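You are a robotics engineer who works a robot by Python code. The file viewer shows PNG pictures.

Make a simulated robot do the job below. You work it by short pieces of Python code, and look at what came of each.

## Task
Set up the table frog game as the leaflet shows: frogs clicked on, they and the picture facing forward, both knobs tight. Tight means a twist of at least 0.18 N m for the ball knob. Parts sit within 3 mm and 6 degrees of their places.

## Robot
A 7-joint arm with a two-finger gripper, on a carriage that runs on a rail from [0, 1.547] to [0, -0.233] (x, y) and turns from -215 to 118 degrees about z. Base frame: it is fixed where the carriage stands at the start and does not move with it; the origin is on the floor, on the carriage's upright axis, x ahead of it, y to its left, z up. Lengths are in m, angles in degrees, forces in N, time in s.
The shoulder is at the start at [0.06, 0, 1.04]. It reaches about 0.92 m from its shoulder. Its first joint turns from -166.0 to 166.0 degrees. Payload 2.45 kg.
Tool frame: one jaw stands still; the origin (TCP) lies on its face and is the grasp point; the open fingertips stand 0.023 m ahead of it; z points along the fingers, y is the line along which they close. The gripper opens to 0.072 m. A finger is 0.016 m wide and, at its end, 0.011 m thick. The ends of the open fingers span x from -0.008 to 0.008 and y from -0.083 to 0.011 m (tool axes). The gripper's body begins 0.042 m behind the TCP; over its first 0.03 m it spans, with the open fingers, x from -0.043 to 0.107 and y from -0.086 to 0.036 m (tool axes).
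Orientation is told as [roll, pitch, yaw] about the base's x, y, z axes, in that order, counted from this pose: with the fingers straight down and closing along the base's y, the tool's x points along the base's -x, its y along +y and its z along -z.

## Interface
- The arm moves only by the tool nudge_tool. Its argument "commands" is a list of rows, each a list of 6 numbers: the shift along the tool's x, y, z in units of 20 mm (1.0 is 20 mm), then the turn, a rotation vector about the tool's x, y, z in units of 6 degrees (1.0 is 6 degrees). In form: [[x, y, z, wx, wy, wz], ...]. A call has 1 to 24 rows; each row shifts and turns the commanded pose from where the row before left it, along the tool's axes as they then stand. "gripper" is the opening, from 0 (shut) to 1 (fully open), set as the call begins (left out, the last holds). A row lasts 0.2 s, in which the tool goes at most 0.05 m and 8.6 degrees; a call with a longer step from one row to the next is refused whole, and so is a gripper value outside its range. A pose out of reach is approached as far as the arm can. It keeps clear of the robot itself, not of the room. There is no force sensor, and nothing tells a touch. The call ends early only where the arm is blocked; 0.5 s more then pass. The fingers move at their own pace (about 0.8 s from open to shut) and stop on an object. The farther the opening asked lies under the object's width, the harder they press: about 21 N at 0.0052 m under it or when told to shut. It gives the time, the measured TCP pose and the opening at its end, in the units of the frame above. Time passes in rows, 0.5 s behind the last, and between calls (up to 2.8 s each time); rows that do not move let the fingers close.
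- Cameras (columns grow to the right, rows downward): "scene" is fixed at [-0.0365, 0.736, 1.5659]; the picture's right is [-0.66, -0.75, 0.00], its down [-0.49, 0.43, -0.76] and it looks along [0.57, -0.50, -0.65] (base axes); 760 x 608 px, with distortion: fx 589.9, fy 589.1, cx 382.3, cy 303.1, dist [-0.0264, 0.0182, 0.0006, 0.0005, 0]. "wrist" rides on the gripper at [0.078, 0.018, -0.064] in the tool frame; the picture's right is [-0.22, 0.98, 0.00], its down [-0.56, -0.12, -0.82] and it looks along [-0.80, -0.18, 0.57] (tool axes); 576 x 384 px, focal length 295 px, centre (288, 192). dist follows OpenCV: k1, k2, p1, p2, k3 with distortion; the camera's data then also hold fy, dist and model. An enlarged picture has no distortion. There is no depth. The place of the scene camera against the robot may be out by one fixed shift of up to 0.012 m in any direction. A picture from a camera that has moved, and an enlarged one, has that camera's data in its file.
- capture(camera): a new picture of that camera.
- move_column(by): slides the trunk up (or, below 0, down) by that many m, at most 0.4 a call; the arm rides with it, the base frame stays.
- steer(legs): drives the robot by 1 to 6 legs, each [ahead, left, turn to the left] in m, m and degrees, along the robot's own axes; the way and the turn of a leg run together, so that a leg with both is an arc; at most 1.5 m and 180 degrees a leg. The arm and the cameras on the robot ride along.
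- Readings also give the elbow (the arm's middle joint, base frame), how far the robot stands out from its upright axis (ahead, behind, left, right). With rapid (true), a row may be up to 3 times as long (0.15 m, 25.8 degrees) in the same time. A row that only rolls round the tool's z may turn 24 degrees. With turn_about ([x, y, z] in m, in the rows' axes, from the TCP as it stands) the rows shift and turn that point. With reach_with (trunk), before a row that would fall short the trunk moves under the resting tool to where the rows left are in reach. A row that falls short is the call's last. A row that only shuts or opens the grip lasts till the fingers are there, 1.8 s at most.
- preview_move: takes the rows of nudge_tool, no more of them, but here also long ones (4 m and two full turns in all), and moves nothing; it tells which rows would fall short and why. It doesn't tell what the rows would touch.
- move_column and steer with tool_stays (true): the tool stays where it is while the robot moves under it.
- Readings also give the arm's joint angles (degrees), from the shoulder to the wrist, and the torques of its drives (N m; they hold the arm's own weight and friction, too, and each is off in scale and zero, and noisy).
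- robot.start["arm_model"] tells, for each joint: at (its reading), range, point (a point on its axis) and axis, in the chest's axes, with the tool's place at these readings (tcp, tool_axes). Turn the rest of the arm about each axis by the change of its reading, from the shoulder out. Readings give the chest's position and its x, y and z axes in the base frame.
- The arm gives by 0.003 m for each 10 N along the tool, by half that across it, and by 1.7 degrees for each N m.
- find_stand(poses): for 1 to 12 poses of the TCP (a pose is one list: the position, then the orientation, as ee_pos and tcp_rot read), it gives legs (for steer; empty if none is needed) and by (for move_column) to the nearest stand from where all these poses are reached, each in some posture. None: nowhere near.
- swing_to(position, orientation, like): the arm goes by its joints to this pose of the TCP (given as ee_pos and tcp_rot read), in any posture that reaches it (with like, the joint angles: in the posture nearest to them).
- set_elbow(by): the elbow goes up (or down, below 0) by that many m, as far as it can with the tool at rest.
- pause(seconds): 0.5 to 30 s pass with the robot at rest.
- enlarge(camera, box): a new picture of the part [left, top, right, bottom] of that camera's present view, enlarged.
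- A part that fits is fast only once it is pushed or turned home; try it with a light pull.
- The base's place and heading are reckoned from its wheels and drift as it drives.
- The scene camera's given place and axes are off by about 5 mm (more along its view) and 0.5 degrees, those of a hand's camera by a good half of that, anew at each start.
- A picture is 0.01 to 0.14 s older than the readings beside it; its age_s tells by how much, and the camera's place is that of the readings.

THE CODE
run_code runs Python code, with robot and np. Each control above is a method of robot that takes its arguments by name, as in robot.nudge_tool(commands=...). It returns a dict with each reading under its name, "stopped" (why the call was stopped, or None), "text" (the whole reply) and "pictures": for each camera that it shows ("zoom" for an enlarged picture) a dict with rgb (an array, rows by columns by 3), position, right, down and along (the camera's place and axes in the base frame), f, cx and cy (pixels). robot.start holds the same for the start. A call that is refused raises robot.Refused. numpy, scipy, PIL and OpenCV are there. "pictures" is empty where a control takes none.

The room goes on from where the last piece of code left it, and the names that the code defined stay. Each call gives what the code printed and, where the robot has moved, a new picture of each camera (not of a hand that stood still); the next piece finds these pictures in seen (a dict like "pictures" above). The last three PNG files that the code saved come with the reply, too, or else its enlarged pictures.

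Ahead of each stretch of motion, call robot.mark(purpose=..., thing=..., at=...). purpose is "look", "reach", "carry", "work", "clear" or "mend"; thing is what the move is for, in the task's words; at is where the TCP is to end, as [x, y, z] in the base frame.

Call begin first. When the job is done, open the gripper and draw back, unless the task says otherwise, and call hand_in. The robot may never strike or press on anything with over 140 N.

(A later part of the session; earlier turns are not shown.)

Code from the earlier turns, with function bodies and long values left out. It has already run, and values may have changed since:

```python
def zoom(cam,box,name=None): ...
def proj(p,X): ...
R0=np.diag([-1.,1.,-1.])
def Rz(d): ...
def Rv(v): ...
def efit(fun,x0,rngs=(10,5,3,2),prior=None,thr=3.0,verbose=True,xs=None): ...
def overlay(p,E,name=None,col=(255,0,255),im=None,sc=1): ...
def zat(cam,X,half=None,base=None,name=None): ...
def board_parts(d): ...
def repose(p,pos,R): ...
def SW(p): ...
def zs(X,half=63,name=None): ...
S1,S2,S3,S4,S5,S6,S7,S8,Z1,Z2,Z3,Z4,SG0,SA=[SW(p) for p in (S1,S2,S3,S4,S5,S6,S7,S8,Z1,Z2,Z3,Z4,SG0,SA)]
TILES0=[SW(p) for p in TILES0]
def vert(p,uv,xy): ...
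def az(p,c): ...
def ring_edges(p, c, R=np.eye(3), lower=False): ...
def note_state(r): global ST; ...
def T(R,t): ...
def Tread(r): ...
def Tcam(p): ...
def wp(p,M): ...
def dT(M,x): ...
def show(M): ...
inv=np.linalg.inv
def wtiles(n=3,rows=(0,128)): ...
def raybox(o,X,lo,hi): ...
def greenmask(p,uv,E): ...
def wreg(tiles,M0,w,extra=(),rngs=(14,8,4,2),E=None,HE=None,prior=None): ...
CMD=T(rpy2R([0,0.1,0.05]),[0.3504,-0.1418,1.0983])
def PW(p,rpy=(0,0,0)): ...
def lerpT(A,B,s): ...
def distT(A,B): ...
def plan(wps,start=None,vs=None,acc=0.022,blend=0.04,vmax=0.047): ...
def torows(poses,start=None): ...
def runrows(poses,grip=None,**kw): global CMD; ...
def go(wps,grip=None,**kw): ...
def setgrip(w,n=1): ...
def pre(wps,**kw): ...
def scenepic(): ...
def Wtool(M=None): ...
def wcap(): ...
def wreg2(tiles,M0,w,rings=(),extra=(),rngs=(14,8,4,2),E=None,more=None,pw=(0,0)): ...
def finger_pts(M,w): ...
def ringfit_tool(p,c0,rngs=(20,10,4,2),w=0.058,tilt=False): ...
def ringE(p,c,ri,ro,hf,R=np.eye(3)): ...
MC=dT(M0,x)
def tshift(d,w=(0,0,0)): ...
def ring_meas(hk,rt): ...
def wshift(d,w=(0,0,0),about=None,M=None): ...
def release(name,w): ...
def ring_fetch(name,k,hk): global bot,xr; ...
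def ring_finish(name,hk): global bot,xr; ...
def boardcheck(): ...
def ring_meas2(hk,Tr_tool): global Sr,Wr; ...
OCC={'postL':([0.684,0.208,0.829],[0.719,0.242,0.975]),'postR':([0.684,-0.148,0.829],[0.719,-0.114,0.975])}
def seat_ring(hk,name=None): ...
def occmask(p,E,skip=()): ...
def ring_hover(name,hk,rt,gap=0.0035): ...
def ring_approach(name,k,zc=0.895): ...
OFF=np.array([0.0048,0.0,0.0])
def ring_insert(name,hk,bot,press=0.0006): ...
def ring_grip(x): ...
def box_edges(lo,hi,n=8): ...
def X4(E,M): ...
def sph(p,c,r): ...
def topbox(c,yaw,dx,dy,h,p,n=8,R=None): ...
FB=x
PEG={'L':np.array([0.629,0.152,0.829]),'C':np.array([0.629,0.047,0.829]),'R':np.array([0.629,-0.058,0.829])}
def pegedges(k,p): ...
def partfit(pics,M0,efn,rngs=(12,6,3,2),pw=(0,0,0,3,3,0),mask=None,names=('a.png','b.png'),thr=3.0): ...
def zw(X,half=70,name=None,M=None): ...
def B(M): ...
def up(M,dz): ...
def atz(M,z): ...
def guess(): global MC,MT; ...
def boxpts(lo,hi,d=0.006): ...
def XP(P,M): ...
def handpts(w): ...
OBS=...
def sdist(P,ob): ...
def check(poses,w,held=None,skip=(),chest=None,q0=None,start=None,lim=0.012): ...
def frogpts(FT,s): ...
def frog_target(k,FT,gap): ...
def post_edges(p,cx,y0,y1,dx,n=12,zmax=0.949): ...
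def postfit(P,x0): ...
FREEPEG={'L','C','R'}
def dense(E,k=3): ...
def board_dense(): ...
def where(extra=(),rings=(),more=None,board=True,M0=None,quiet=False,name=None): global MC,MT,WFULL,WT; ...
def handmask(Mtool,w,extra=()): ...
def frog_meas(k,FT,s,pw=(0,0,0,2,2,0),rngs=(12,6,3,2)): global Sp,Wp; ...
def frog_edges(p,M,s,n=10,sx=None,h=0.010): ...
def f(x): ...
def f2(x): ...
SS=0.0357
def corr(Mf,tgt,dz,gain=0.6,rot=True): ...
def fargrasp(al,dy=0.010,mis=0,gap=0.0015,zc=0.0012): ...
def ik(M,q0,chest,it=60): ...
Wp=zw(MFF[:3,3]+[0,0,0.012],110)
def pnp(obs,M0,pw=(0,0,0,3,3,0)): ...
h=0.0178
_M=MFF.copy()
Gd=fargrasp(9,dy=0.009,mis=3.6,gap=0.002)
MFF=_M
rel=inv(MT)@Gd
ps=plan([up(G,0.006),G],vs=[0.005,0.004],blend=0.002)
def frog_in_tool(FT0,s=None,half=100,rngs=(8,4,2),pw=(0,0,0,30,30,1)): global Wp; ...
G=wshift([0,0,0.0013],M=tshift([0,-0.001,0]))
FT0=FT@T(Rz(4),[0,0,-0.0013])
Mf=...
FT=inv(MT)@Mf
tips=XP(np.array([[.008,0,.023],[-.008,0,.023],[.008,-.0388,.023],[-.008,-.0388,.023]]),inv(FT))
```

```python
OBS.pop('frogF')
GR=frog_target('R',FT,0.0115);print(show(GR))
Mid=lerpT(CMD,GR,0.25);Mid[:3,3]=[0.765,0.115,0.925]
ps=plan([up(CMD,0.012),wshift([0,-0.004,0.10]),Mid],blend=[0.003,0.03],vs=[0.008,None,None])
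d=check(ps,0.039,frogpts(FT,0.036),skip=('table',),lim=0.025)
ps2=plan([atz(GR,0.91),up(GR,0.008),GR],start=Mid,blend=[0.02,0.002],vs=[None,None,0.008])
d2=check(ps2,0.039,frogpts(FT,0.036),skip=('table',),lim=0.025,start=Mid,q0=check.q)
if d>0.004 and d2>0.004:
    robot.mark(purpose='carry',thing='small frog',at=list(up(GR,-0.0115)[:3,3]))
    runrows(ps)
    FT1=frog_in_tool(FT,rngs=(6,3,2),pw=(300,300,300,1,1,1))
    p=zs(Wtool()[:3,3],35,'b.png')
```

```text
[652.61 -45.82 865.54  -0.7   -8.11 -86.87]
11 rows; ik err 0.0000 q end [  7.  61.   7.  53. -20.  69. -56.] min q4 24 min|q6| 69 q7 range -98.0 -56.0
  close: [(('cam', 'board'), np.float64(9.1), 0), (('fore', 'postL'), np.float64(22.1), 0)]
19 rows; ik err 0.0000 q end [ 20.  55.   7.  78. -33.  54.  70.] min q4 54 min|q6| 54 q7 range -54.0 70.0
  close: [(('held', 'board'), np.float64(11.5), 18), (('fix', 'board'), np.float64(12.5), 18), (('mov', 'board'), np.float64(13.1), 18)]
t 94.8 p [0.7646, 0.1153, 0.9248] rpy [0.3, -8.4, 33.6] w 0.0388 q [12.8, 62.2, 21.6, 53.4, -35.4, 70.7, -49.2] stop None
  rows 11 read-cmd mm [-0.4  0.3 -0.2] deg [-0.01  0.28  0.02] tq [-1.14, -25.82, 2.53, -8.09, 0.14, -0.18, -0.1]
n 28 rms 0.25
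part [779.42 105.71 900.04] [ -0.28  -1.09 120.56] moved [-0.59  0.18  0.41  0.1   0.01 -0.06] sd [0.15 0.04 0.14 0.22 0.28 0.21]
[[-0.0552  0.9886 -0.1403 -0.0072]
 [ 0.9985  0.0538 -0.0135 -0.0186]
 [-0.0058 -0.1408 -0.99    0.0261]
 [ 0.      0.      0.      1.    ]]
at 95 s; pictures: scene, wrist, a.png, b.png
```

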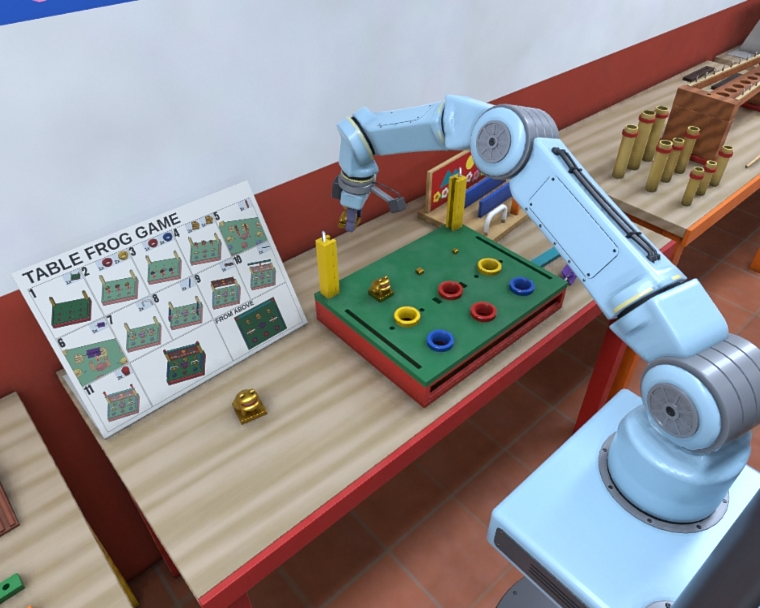

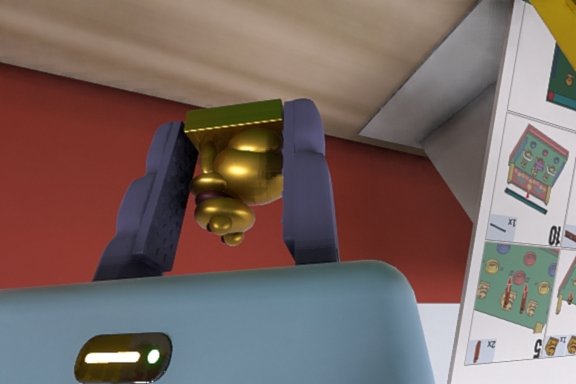

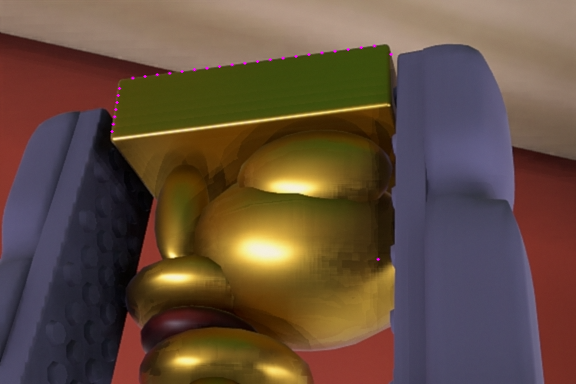

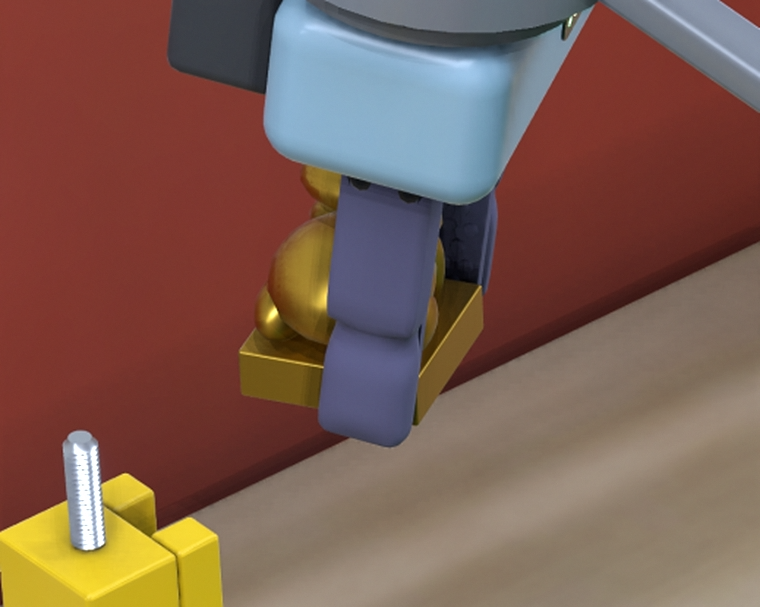

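```python
Sp=p;Mf=MT@FT1
Ms=pnp([(Sp,(h,-h,.0099),(240,350)),(Sp,(h,-h,0),(241,393)),(Sp,(-h,h,.0099),(481,285)),(Sp,(-h,h,0),(482,326)),(Sp,(h,h,0),(416,425))],Mf,pw=(0,0,0,1,1,1))
Es=frog_edges(Sp,Ms,SS);Es=Es[handmask(MT,0.0388)(Sp,None,X4(Es,Ms))];Ew=frog_edges(Wp,Mf,SS);Ew=Ew[handmask(MT,0.0388)(Wp,None,X4(Ew,Mf))]
def f(x): return [(Wp,X4(Ew,dT(Mf,x))),(Sp,X4(Es,dT(Mf,np.r_[x[:3]+x[6:9],x[3:6]])))]
x=efit(f,np.r_[np.zeros(6),Ms[:3,3]-Mf[:3,3]],rngs=(6,3,2),thr=2,prior=lambda x:np.r_[x[6:9]*300,x[:3]*100]);print(x,efit.sd)
FT=inv(MT)@dT(Mf,x);print(FT);overlay(Sp,f(x)[1][1],'c.png')
GR=frog_target('R',FT,0.0115);print(show(GR))
ps2=plan([atz(GR,0.91),up(GR,0.008),GR],blend=[0.02,0.002],vs=[None,None,0.008])
if check(ps2,0.039,frogpts(FT,0.036),skip=('table',),lim=0.025)>0.005:
    runrows(ps2)
    FBOX2=[([-.03,-.04,-.025],[.013,.002,.03])]
    where(FBOX2)
    def frog_meas(k,FT,s,pw=(0,0,0,2,2,0),rngs=(12,6,3,2)):
        global Wp,Sp
        Mf=MT@FT;Wp=zw(Mf[:3,3]+[0,0,0.006],90*s/0.036);Sp=zs(Mf[:3,3]+[0,0,0.015],25)
        Mf=partfit([Wp,Sp],Mf,lambda p,M:frog_edges(p,M,s),rngs=rngs,pw=np.array(pw)+[100,100,100,0,0,0],mask=handmask(MT,ST['grip_width']),thr=1.5)
        print('frog - peg',((Mf[:3,3]-PEG[k])*1000).round(2));return Mf
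    Mf=frog_meas('R',FT,SS,rngs=(8,4,2))
```

```text
pnp [ 6.27 -5.5  -6.31 -1.36 -0.34 -0.81] [-0.9 -0.8  1.   0.1 -0.7 -1.1 -0.1  1.5  0.7  0.4]
n 73 rms 0.22
[-0.001  -0.0002  0.0005 -1.6881  0.6249 -1.0921 -0.0007  0.0007 -0.0007] [0.001  0.     0.0008 0.1157 0.2008 0.1479 0.0007 0.0006 0.0006]
[[-0.0713  0.9837 -0.1652 -0.0063]
 [ 0.9973  0.0731  0.0048 -0.0182]
 [ 0.0168 -0.1644 -0.9862  0.0255]
 [ 0.      0.      0.      1.    ]]
[651.12 -46.27 864.68   0.28  -9.51 -85.85]
19 rows; ik err 0.0000 q end [ 19.  55.   7.  80. -34.  51.  71.] min q4 54 min|q6| 51 q7 range -50.0 71.0
  close: [(('mov', 'board'), np.float64(11.4), 18), (('held', 'board'), np.float64(11.5), 18), (('fix', 'board'), np.float64(11.7), 18)]
t 99.0 p [0.652, -0.047, 0.8659] rpy [0.3, -9.3, -85.9] w 0.0388 q [8.7, 55.2, -12.5, 79.8, -10.4, 49.0, 55.7] stop None
  rows 19 read-cmd mm [ 0.9 -0.7  1.2] deg [ 0.21 -0.01 -0.04] tq [-0.91, -23.69, -2.08, -6.3, -0.05, -0.07, -0.08]
n 165 rms 0.39
tool W [645.56 -47.21 864.52   0.42  -9.1  -85.75] true-cmd [-0.76 -0.94 -0.16] [ 0.42 -0.1   0.12] sd [0.03 0.03 0.02 0.02 0.01 0.02]
n 47 rms 0.52
part [627.83 -59.42 839.51] [ 0.47 -0.16  0.59] moved [-0.48 -0.63 -0.72  0.05 -0.06  0.47] sd [0.06 0.07 0.08 0.25 0.25 0.29]
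frog - peg [-1.17 -1.42 10.51]
at 99 s; pictures: scene, wrist, c.png, a.png, b.png
```

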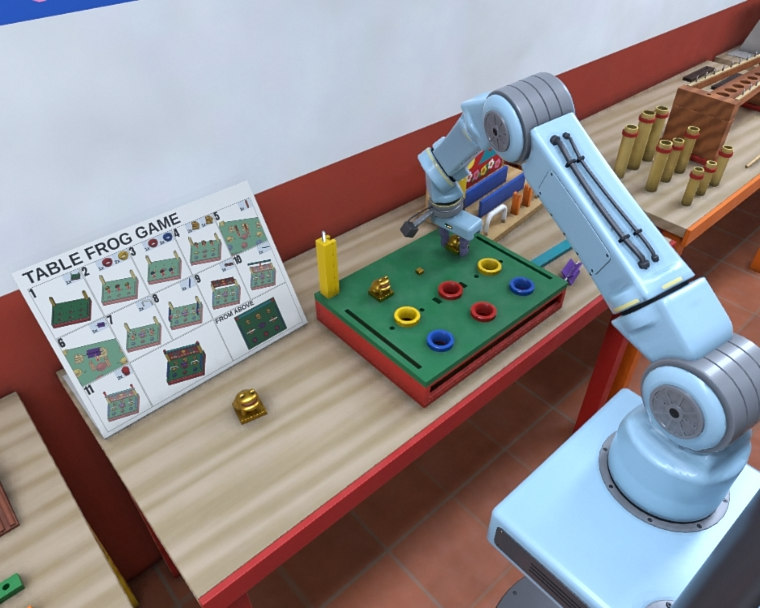

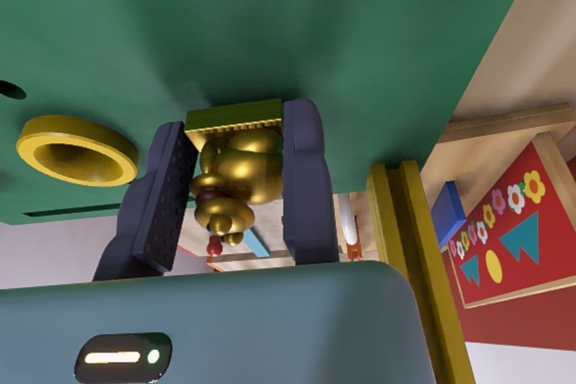

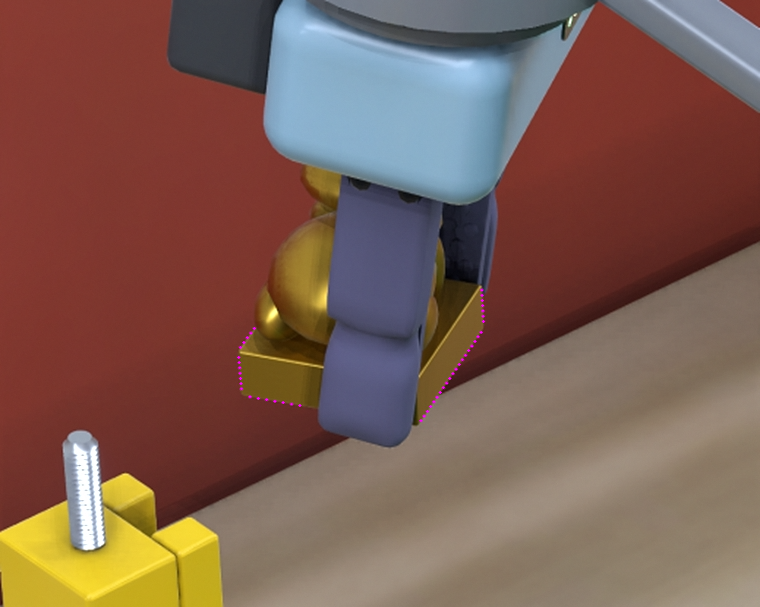

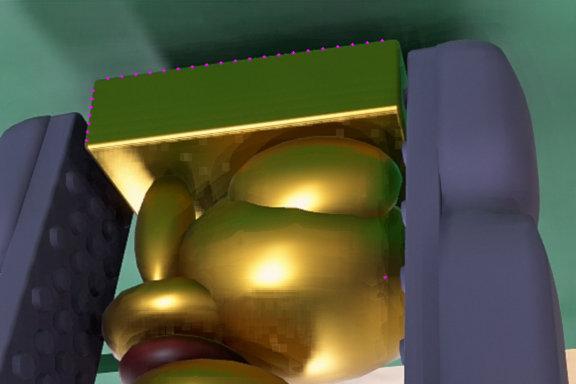

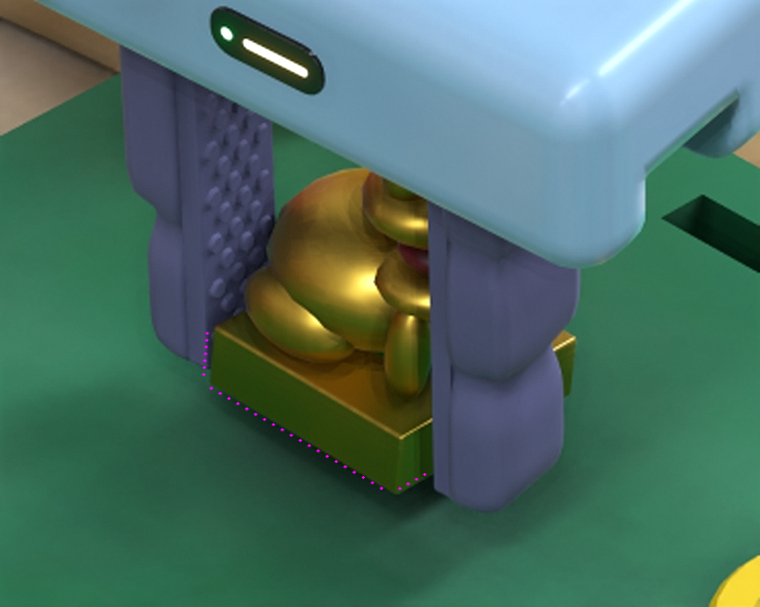

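```python
overlay(wp(WFULL,MC),where.E,'c.png',sc=2)
t=.0098
so=[(Sp,(h,h,t),(214,328)),(Sp,(h,h,0),(211,383)),(Sp,(-h,h,t),(401,437)),(Sp,(-h,h,0),(396,494)),(Sp,(-h,-h,t),(576,337))]
wo=[(Wp,(-h,h,0),(95,80)),(Wp,(h,h,0),(399,39)),(Wp,(-h,h,t),(86,149)),(Wp,(h,h,t),(398,106))]
Mf=pnp(so+wo,Mf,pw=(0,0,0,.5,.5,.5))
Mf=partfit([Wp,Sp],Mf,lambda p,M:frog_edges(p,M,SS),rngs=(3,2),pw=(300,300,300,1,1,1),mask=handmask(MT,ST['grip_width']),thr=1.5);print((Mf[:3,3]-PEG['R'])*1000)
```

```text
pnp [-0.46 -0.99 -0.4  -1.01  0.51 -0.7 ] [-0.9  0.2 -1.7  2.8 -0.4  1.  -0.2  1.9  0.1 -0.4  0.3  1.2 -1.9  0.9  0.1  0.1  2.3  2.5]
n 53 rms 0.47
part [627.2  -60.28 839.05] [-0.66  0.83 -0.46] moved [-0.17  0.13 -0.06 -0.13  0.48 -0.34] sd [0.04 0.03 0.04 0.16 0.15 0.16]
[-1.8046 -2.2825 10.0467]
at 99 s; pictures: c.png, a.png, b.png
```

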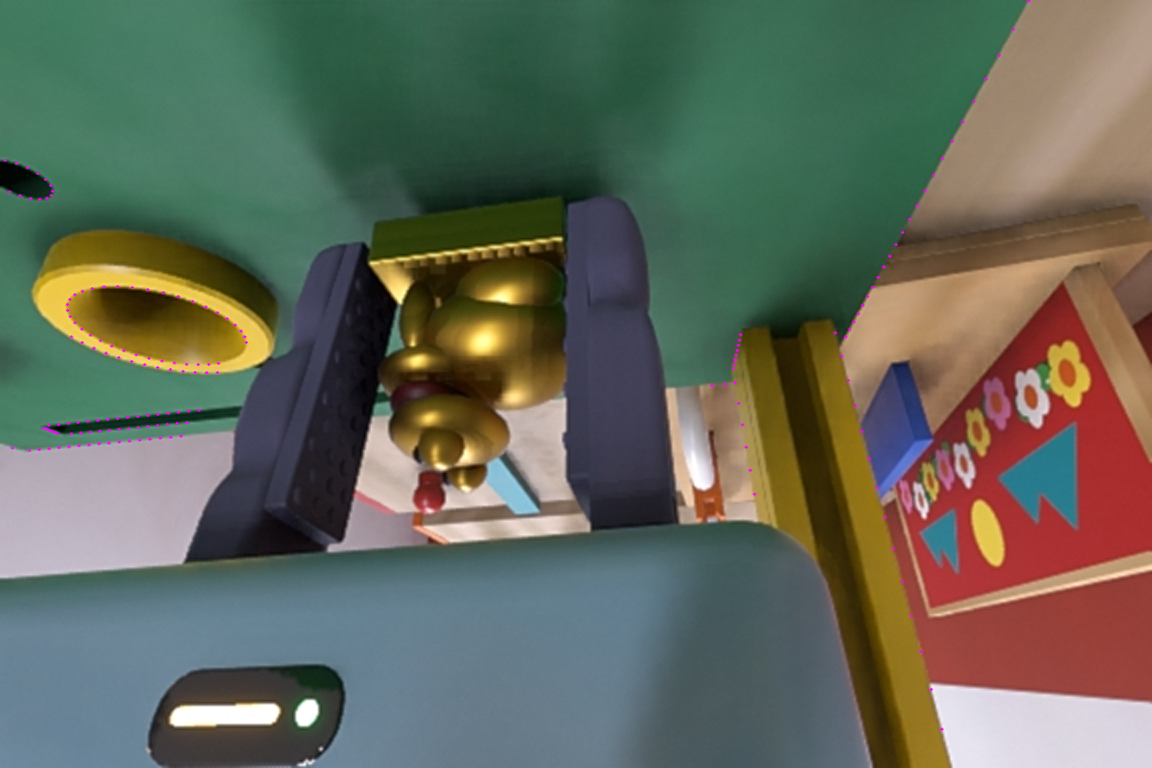

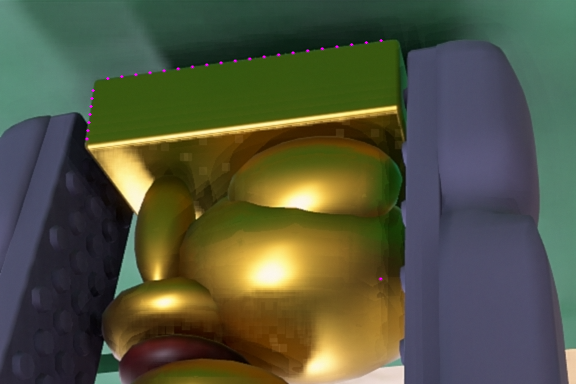

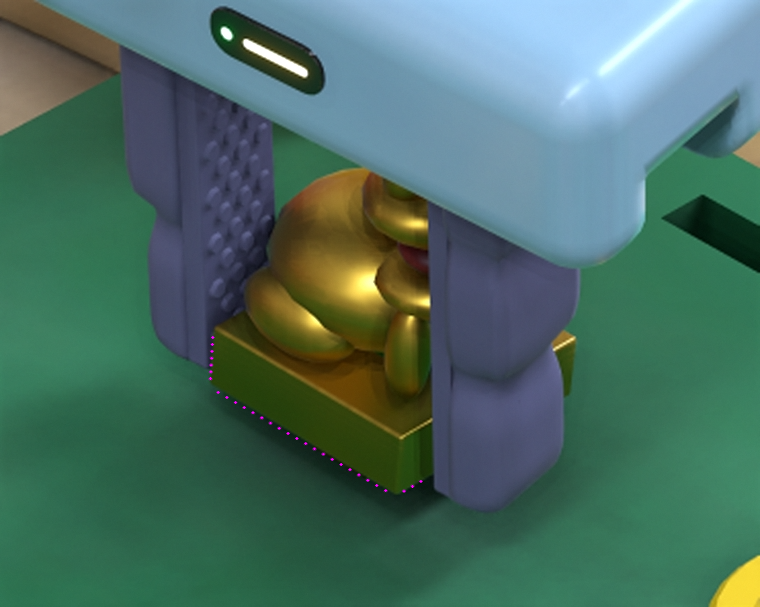

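```python
Mf[:3,3]+=[0.0001,-0.00005,0];Mf[:3,:3]=Rv([-0.55,0.5,-0.25])
FT=inv(MT)@Mf;print(FT)
print('tips in frog frame',XP(np.array([[.008,0,.023],[-.008,0,.023],[.008,-.0388,.023],[-.008,-.0388,.023]]),inv(FT)))
TG=T(np.eye(3),PEG['R'])
G=corr(Mf,TG,0.0078)
robot.mark(purpose='work',thing='small frog',at=list(up(G,-0.0078)[:3,3]))
go([G],vs=[0.002])
FREEPEG.discard('R')
where(FBOX2);Mf=frog_meas('R',FT,SS,rngs=(4,3,2))
```

```text
[[-0.0761  0.9859 -0.1493 -0.0076]
 [ 0.9967  0.0794  0.0166 -0.0194]
 [ 0.0282 -0.1475 -0.9887  0.0269]
 [ 0.      0.      0.      1.    ]]
tips in frog frame [[ 0.018   0.0175  0.0018]
 [ 0.0192  0.0017  0.0042]
 [-0.0206  0.0144  0.0012]
 [-0.0194 -0.0014  0.0036]]
t 99.9 p [0.6532, -0.0452, 0.8634] rpy [0.8, -9.0, -86.0] w 0.0388 q [8.9, 55.3, -12.1, 79.9, -9.9, 48.4, 55.8] stop None
  rows 3 read-cmd mm [ 1.  -0.7  0.7] deg [-0.    0.03 -0.31] tq [-0.91, -23.22, -1.93, -6.68, -0.11, 0.08, -0.12]
n 159 rms 0.39
tool W [646.74 -45.44 861.89   0.82  -8.7  -85.81] true-cmd [-0.7  -0.96 -0.77] [ 0.3   0.02 -0.12] sd [0.03 0.03 0.02 0.02 0.01 0.02]
n 54 rms 0.38
part [628.52 -58.36 836.16] [-0.26  0.42 -0.69] moved [-0.12  0.02 -0.04 -0.14  0.29 -0.45] sd [0.03 0.03 0.04 0.12 0.13 0.15]
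frog - peg [-0.48 -0.36  7.16]
at 100 s; pictures: scene, wrist, a.png, b.png
```

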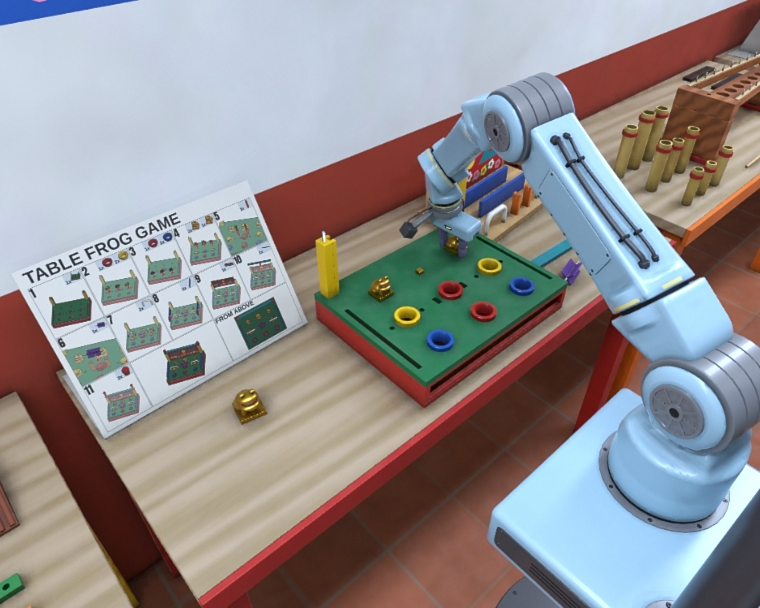

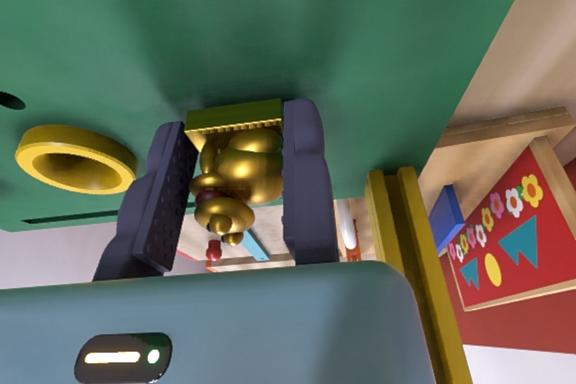

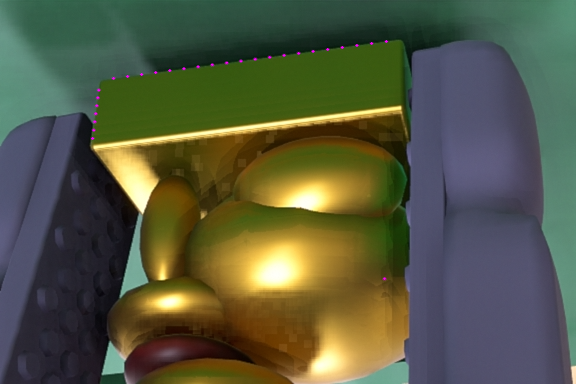

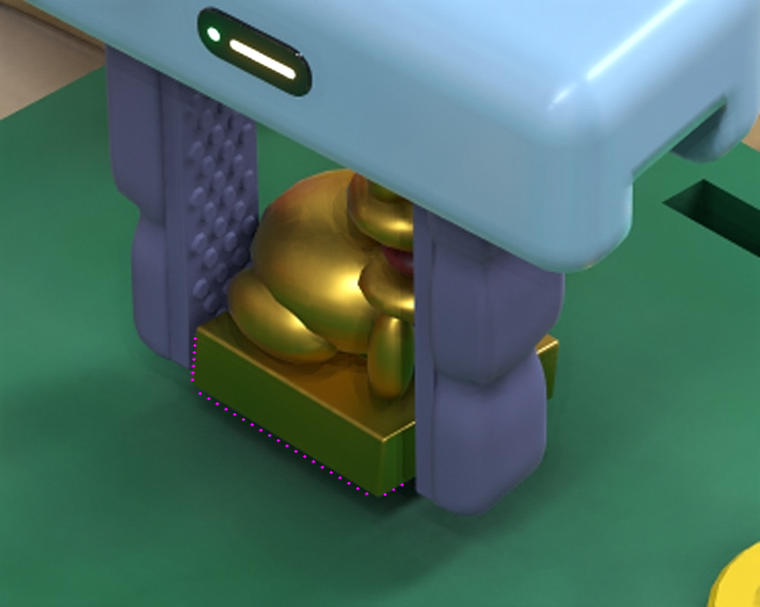

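```python
go([wshift([0.0003,0.0002,-0.004],[0,0,0.3],about=Mf[:3,3]+OFF)],vs=[0.002])
where(FBOX2);Mf=frog_meas('R',FT,SS,rngs=(6,3,2))
```

```text
t 100.9 p [0.6529, -0.0436, 0.8593] rpy [0.7, -9.0, -85.5] w 0.0388 q [8.9, 55.7, -12.0, 79.9, -9.9, 48.0, 55.6] stop None
  rows 3 read-cmd mm [0.4 0.6 0.6] deg [-0.01  0.12 -0.13] tq [-0.6, -23.45, -1.44, -6.6, 0.04, -0.17, -0.12]
n 157 rms 0.38
tool W [647.28 -44.76 857.84   0.8   -8.69 -85.31] true-cmd [-0.39 -0.57 -0.81] [0.3  0.05 0.08] sd [0.03 0.03 0.02 0.02 0.01 0.02]
n 57 rms 0.51
part [629.24 -57.52 832.4 ] [0.03 0.16 0.19] moved [-0.04  0.32  0.24  0.15 -0.   -0.07] sd [0.04 0.04 0.05 0.15 0.15 0.16]
frog - peg [0.24 0.48 3.4 ]
at 101 s; pictures: scene, wrist, a.png, b.png
```

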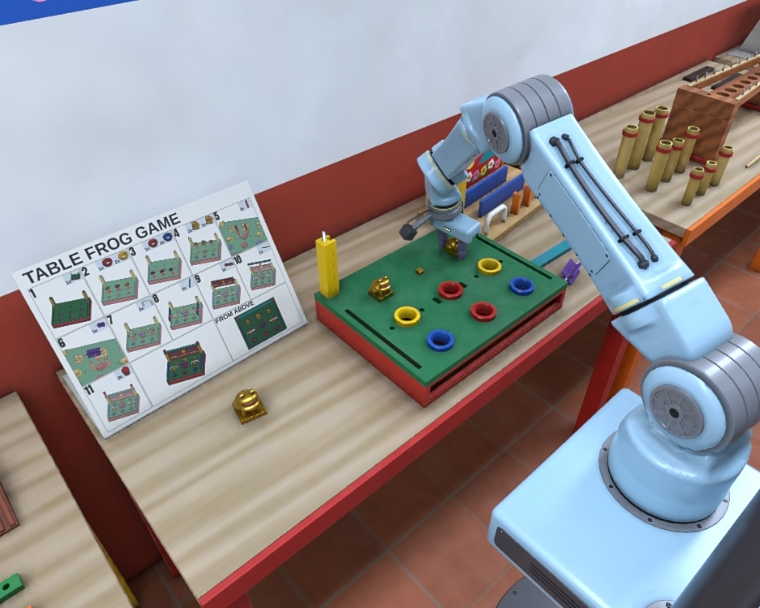

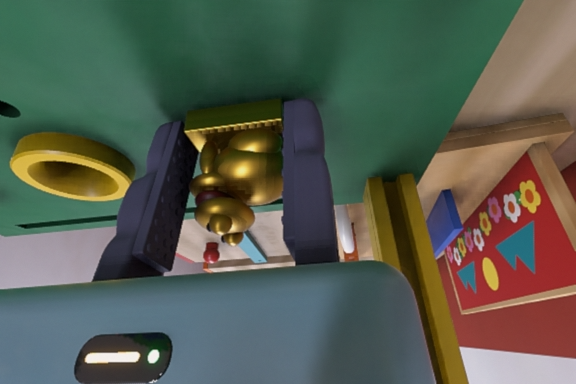

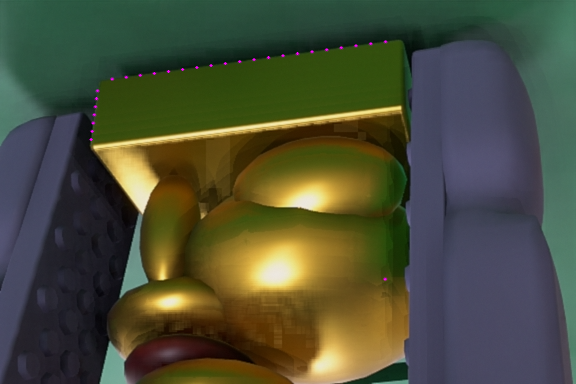

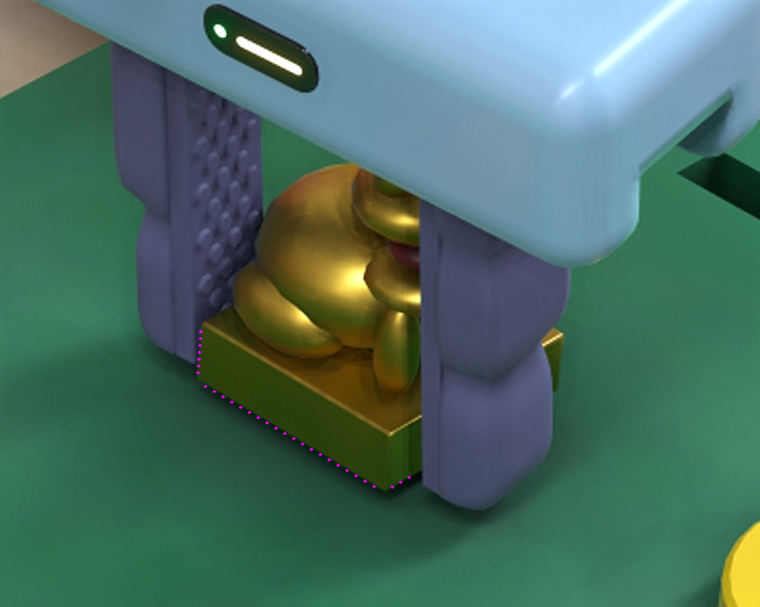

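```python
go([wshift([0,-0.0001,-0.0033-0.005])],vs=[0.003])
where(FBOX2,M0=up(MT,-0.003));Mf=frog_meas('R',FT,SS,rngs=(8,4,2));print(inv(MT)@Mf)
```

```text
t 101.8 p [0.652, -0.044, 0.8556] rpy [0.7, -9.1, -85.5] w 0.0388 q [8.9, 56.2, -12.1, 79.6, -9.8, 47.8, 55.7] stop None
  rows 4 read-cmd mm [-0.5  0.3  5.2] deg [-0.11  0.12 -0.13] tq [-2.34, -18.74, -0.45, -5.16, 0.37, -0.54, -0.04]
n 155 rms 0.38
tool W [647.15 -44.93 854.65   0.73  -8.82 -85.3 ] true-cmd [-0.51 -0.64  4.29] [0.17 0.11 0.07] sd [0.03 0.03 0.02 0.02 0.01 0.02]
n 58 rms 0.43
part [628.96 -57.89 829.29] [-0.32  0.34  0.48] moved [-0.17  0.18  0.28 -0.07  0.13  0.23] sd [0.04 0.03 0.05 0.2  0.14 0.16]
frog - peg [-0.04  0.11  0.29]
[[-0.0718  0.9863 -0.1482 -0.0074]
 [ 0.997   0.0754  0.019  -0.0195]
 [ 0.0299 -0.1464 -0.9888  0.0266]
 [ 0.      0.      0.      1.    ]]
at 102 s; pictures: scene, wrist, a.png, b.png
```

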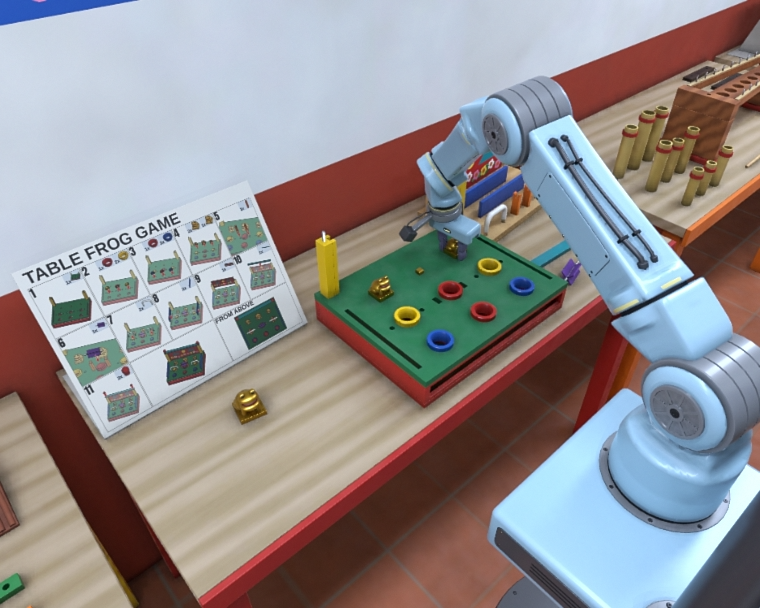

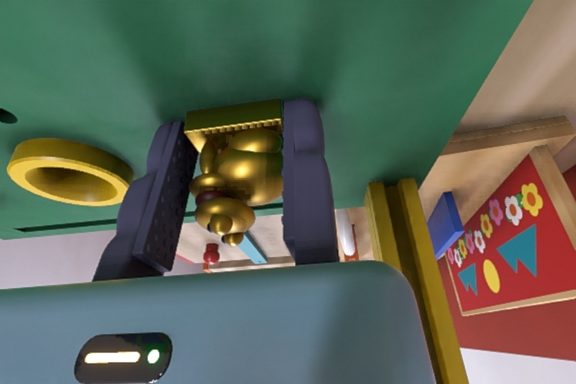

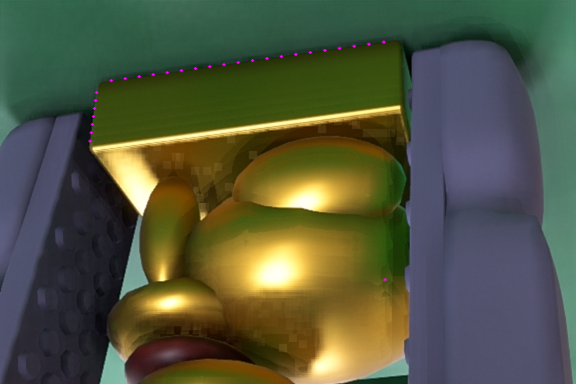

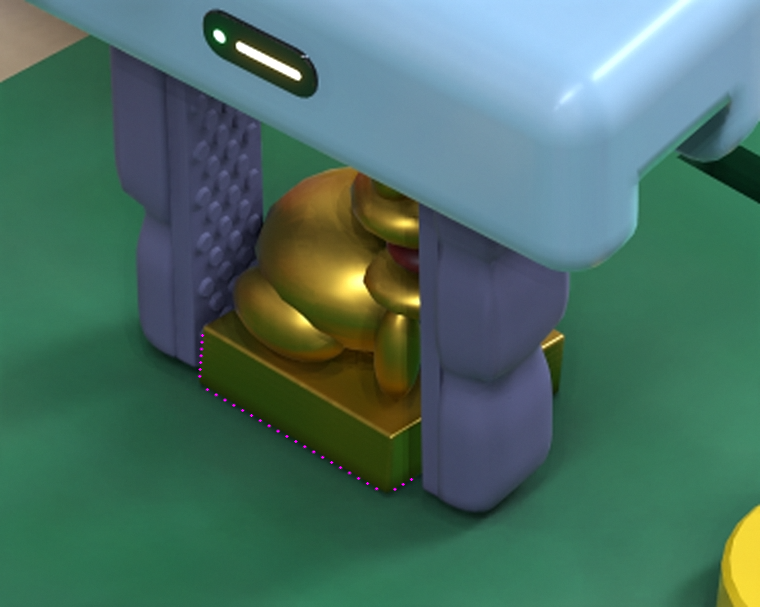

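```python
go([wshift([0,0,0.0043+0.0027])],vs=[0.004])
where(FBOX2,M0=up(MT,0.001));Mf=frog_meas('R',inv(MT)@Mf,SS,rngs=(8,4,2))
RK1=wp(zoom('wrist',[420,100,576,320]),MC);RK2=wp(zoom('wrist',[430,95,576,193],'c.png'),MC)
if Mf[2,3]-0.829<0.0007:
    release('small frog',0.058)
    OBS['frogR']=(np.eye(4),PEG['R']+[-.020,-.018,0],PEG['R']+[.018,.018,.048]);OCC['frogR']=OBS['frogR'][1:]
MFB=T(Rz(FB[2]),[FB[0],FB[1],0.7597]);SB=0.0457
Zs=[t for t in TILES0 if 100<proj(t,MFB[:3,3])[0]<600 and 100<proj(t,MFB[:3,3])[1]<500][0]
def f2(x):
    M=T(Rz(x[2]),[x[0],x[1],0.7597]);return [(p,X4(frog_edges(p,MFB,x[3]),M)) for p in(Zs,Z1)]
x2=efit(f2,[FB[0],FB[1],FB[2],0.046],rngs=(8,4,2),thr=1.5);print(x2,efit.sd)
```

```text
t 102.6 p [0.652, -0.044, 0.8556] rpy [0.8, -8.9, -85.5] w 0.0388 q [9.0, 55.9, -12.0, 79.9, -9.7, 47.6, 55.6] stop None
  rows 3 read-cmd mm [-0.5  0.3 -1.8] deg [ 0.1   0.03 -0.11] tq [-0.53, -26.6, -1.92, -7.4, -0.04, -0.09, -0.22]
n 154 rms 0.38
tool W [647.1  -44.94 854.7    0.79  -8.62 -85.32] true-cmd [-0.57 -0.66 -2.65] [0.38 0.06 0.06] sd [0.03 0.03 0.02 0.02 0.01 0.02]
n 58 rms 0.45
part [628.92 -57.89 829.33] [-0.44  0.41  0.32] moved [-0.05  0.    0.04 -0.12  0.07 -0.16] sd [0.04 0.03 0.05 0.17 0.15 0.17]
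frog - peg [-0.08  0.11  0.33]
t 103.4 p [0.6538, -0.0458, 0.8588] rpy [0.9, -8.8, -85.5] w 0.0574 q [9.0, 55.7, -12.0, 79.8, -9.8, 48.0, 55.4] stop None
  rows 1 read-cmd mm [ 1.3 -1.5  1.4] deg [ 0.2  -0.06 -0.1 ] tq [-0.93, -22.26, -1.93, -5.83, -0.04, 0.24, -0.1]
n 110 rms 0.28
[  0.6076   0.4733 -11.551    0.0453] [0.     0.     0.0579 0.    ]
at 103 s; pictures: scene, wrist, a.png, b.png, c.png
```

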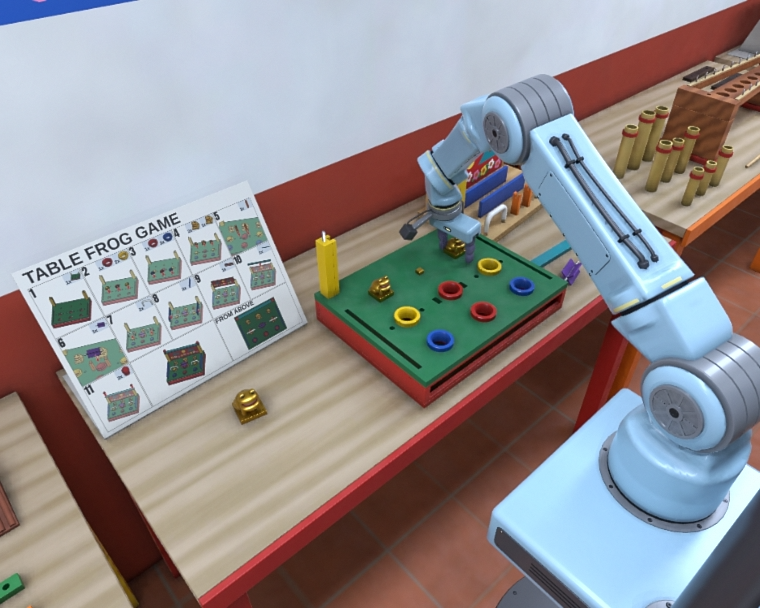

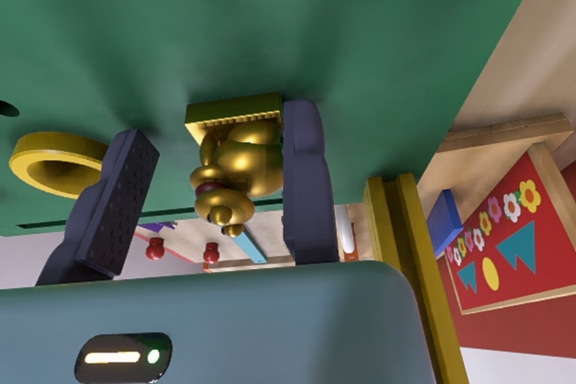

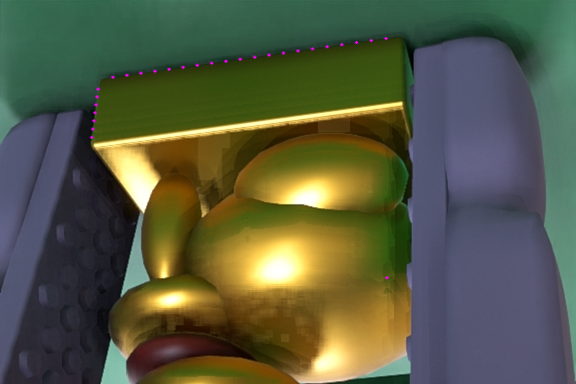

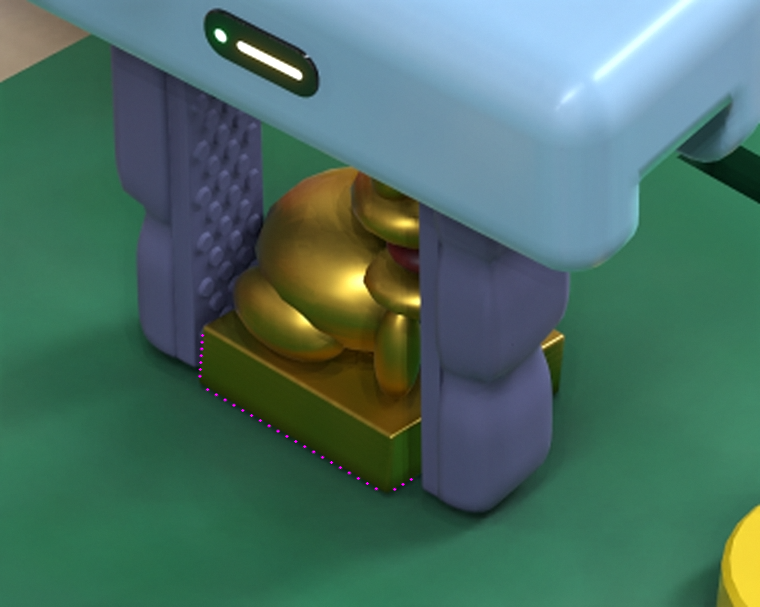

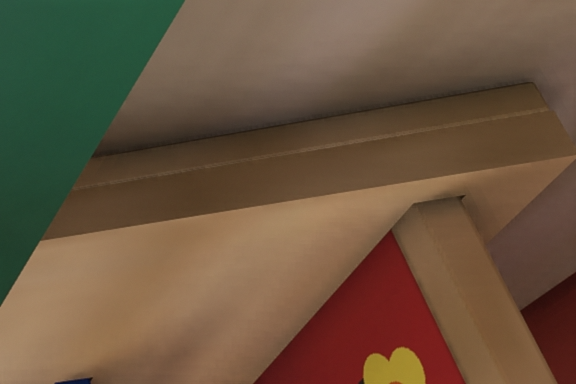

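```python
SB=0.0455;MFB=T(Rz(-11.55),[0.6076,0.4733,0.7597])
G=B(MFB@T(R0,[0,SB/2+0.005,0.023+0.0015+0.014]))
a=wshift([0.003,0,0.002]);b=lerpT(wshift([0.003,0,0.07]),atz(G,0.925),0.02)
ps=plan([a,b,atz(G,0.92),up(G,0.02),G],blend=[0.002,0.02,0.04,0.005],vs=[None,None,None,None,0.015])
d=check(ps[1:],0.0575,start=ps[0],skip=('table',),lim=0.02)
if d>0.002:
    robot.mark(purpose='reach',thing='big frog',at=list(up(G,-0.014)[:3,3]))
    runrows(ps)
    FT=frog_in_tool(inv(guess())@MFB,SB,half=115,rngs=(14,7,3,2),pw=(200,200,300,30,30,3))
```

```text
18 rows; ik err 0.0000 q end [-27.  68.  11.  64. -29.  58.  36.] min q4 64 min|q6| 52 q7 range 33.0 65.0
  close: [(('fix', 'frogR'), np.float64(3.4), 0), (('fix', 'bigfrog'), np.float64(4.4), 15), (('mov', 'bigfrog'), np.float64(7.0), 15), (('mov', 'frogR'), np.float64(14.5), 0), (('mov', 'ringmR'), np.float64(16.5), 0), (('body', 'bigfrog'), np.float64(18.2), 17), (('mov', 'board'), np.float64(19.8), 0)]
t 107.6 p [0.6202, 0.5019, 0.7994] rpy [0.1, 0.2, -11.5] w 0.0574 q [-28.5, 67.6, 7.6, 62.8, -24.7, 58.6, 33.2] stop None
  rows 19 read-cmd mm [2.2 1.4 1.2] deg [0.14 0.18 0.05] tq [-0.63, -25.2, 0.8, -6.26, 0.11, 0.11, -0.06]
n 46 rms 0.26
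part [606.6  474.93 762.06] [ -0.    -0.   -11.45] moved [-1.    1.63  2.36 -0.    0.    0.1 ] sd [0.03 0.03 0.07 0.01 0.01 0.04]
[[-1.      0.0009  0.0035  0.0018]
 [ 0.001   1.      0.0018 -0.027 ]
 [-0.0035  0.0018 -1.      0.0365]
 [ 0.      0.      0.      1.    ]]
at 108 s; pictures: scene, wrist, a.png
```

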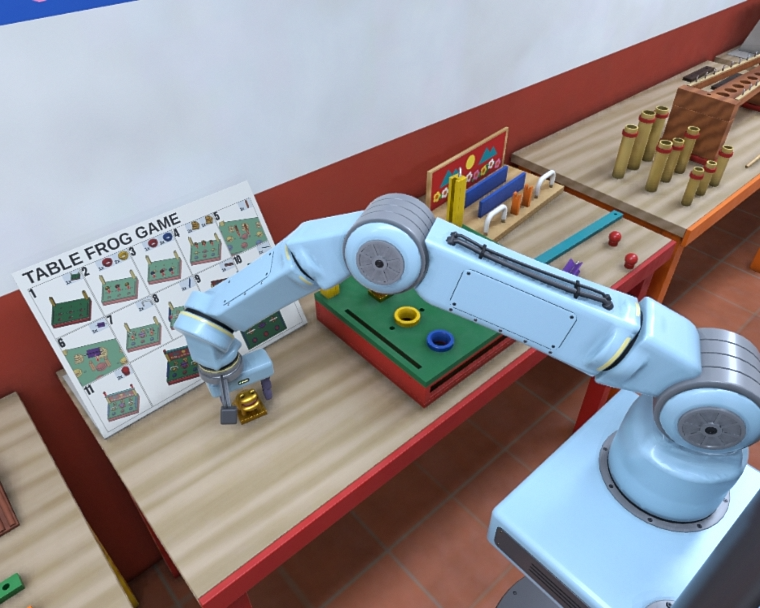

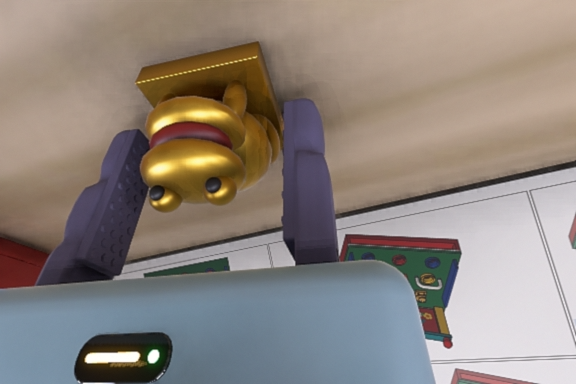

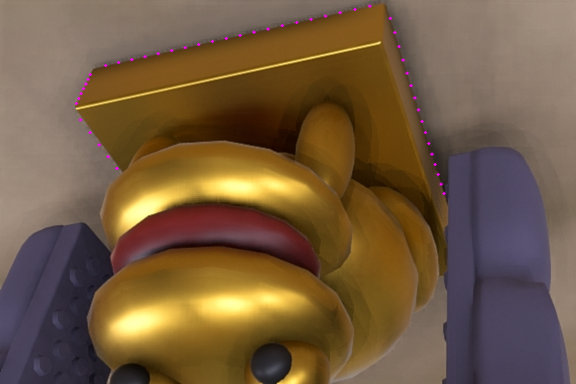

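```python
go([tshift([0.0005,-0.0026,0.007]),tshift([0.0005,-0.0026,0.0128])],vs=[0.006,0.005],blend=0.003)
setgrip(0.039)
SB=0.0458
FT=frog_in_tool(T(R0,[0.0005,-0.0228,0.0245]),SB,half=115,rngs=(14,7,3,2),pw=(200,200,300,30,30,3))
Mf=MT@FT;Sp=zs(Mf[:3,3]+[0,0,0.02],35);overlay(Sp,np.vstack([finger_pts(MT,ST['grip_width']),X4(frog_edges(Sp,Mf,SB),Mf)]),'b.png')
```

```text
t 108.5 p [0.6176, 0.4994, 0.786] rpy [0.1, 0.2, -11.6] w 0.0574 q [-28.4, 68.5, 7.5, 63.5, -24.3, 56.7, 33.9] stop None
  rows 3 read-cmd mm [0.7 1.4 0.6] deg [ 0.14  0.18 -0.05] tq [-0.93, -24.95, 0.84, -6.41, 0.08, 0.11, -0.06]
t 109.6 p [0.6177, 0.4991, 0.7861] rpy [0.0, 0.2, -11.6] w 0.0463 q [-28.4, 68.5, 7.5, 63.5, -24.3, 56.7, 33.9] stop None
  rows 1 read-cmd mm [0.8 1.1 0.7] deg [ 0.04  0.2  -0.05] tq [-1.2, -24.64, 0.58, -6.36, -0.05, 0.55, -0.09]
n 38 rms 0.34
part [608.68 475.65 760.85] [ -0.     0.2  -11.58] moved [ 1.47 -0.49 -0.26 -0.   -0.    0.02] sd [0.04 0.04 0.08 0.01 0.01 0.05]
[[-1.      0.0004  0.     -0.001 ]
 [ 0.0004  1.      0.     -0.023 ]
 [-0.      0.     -1.      0.0248]
 [ 0.      0.      0.      1.    ]]
at 110 s; pictures: scene, wrist, a.png, b.png
```

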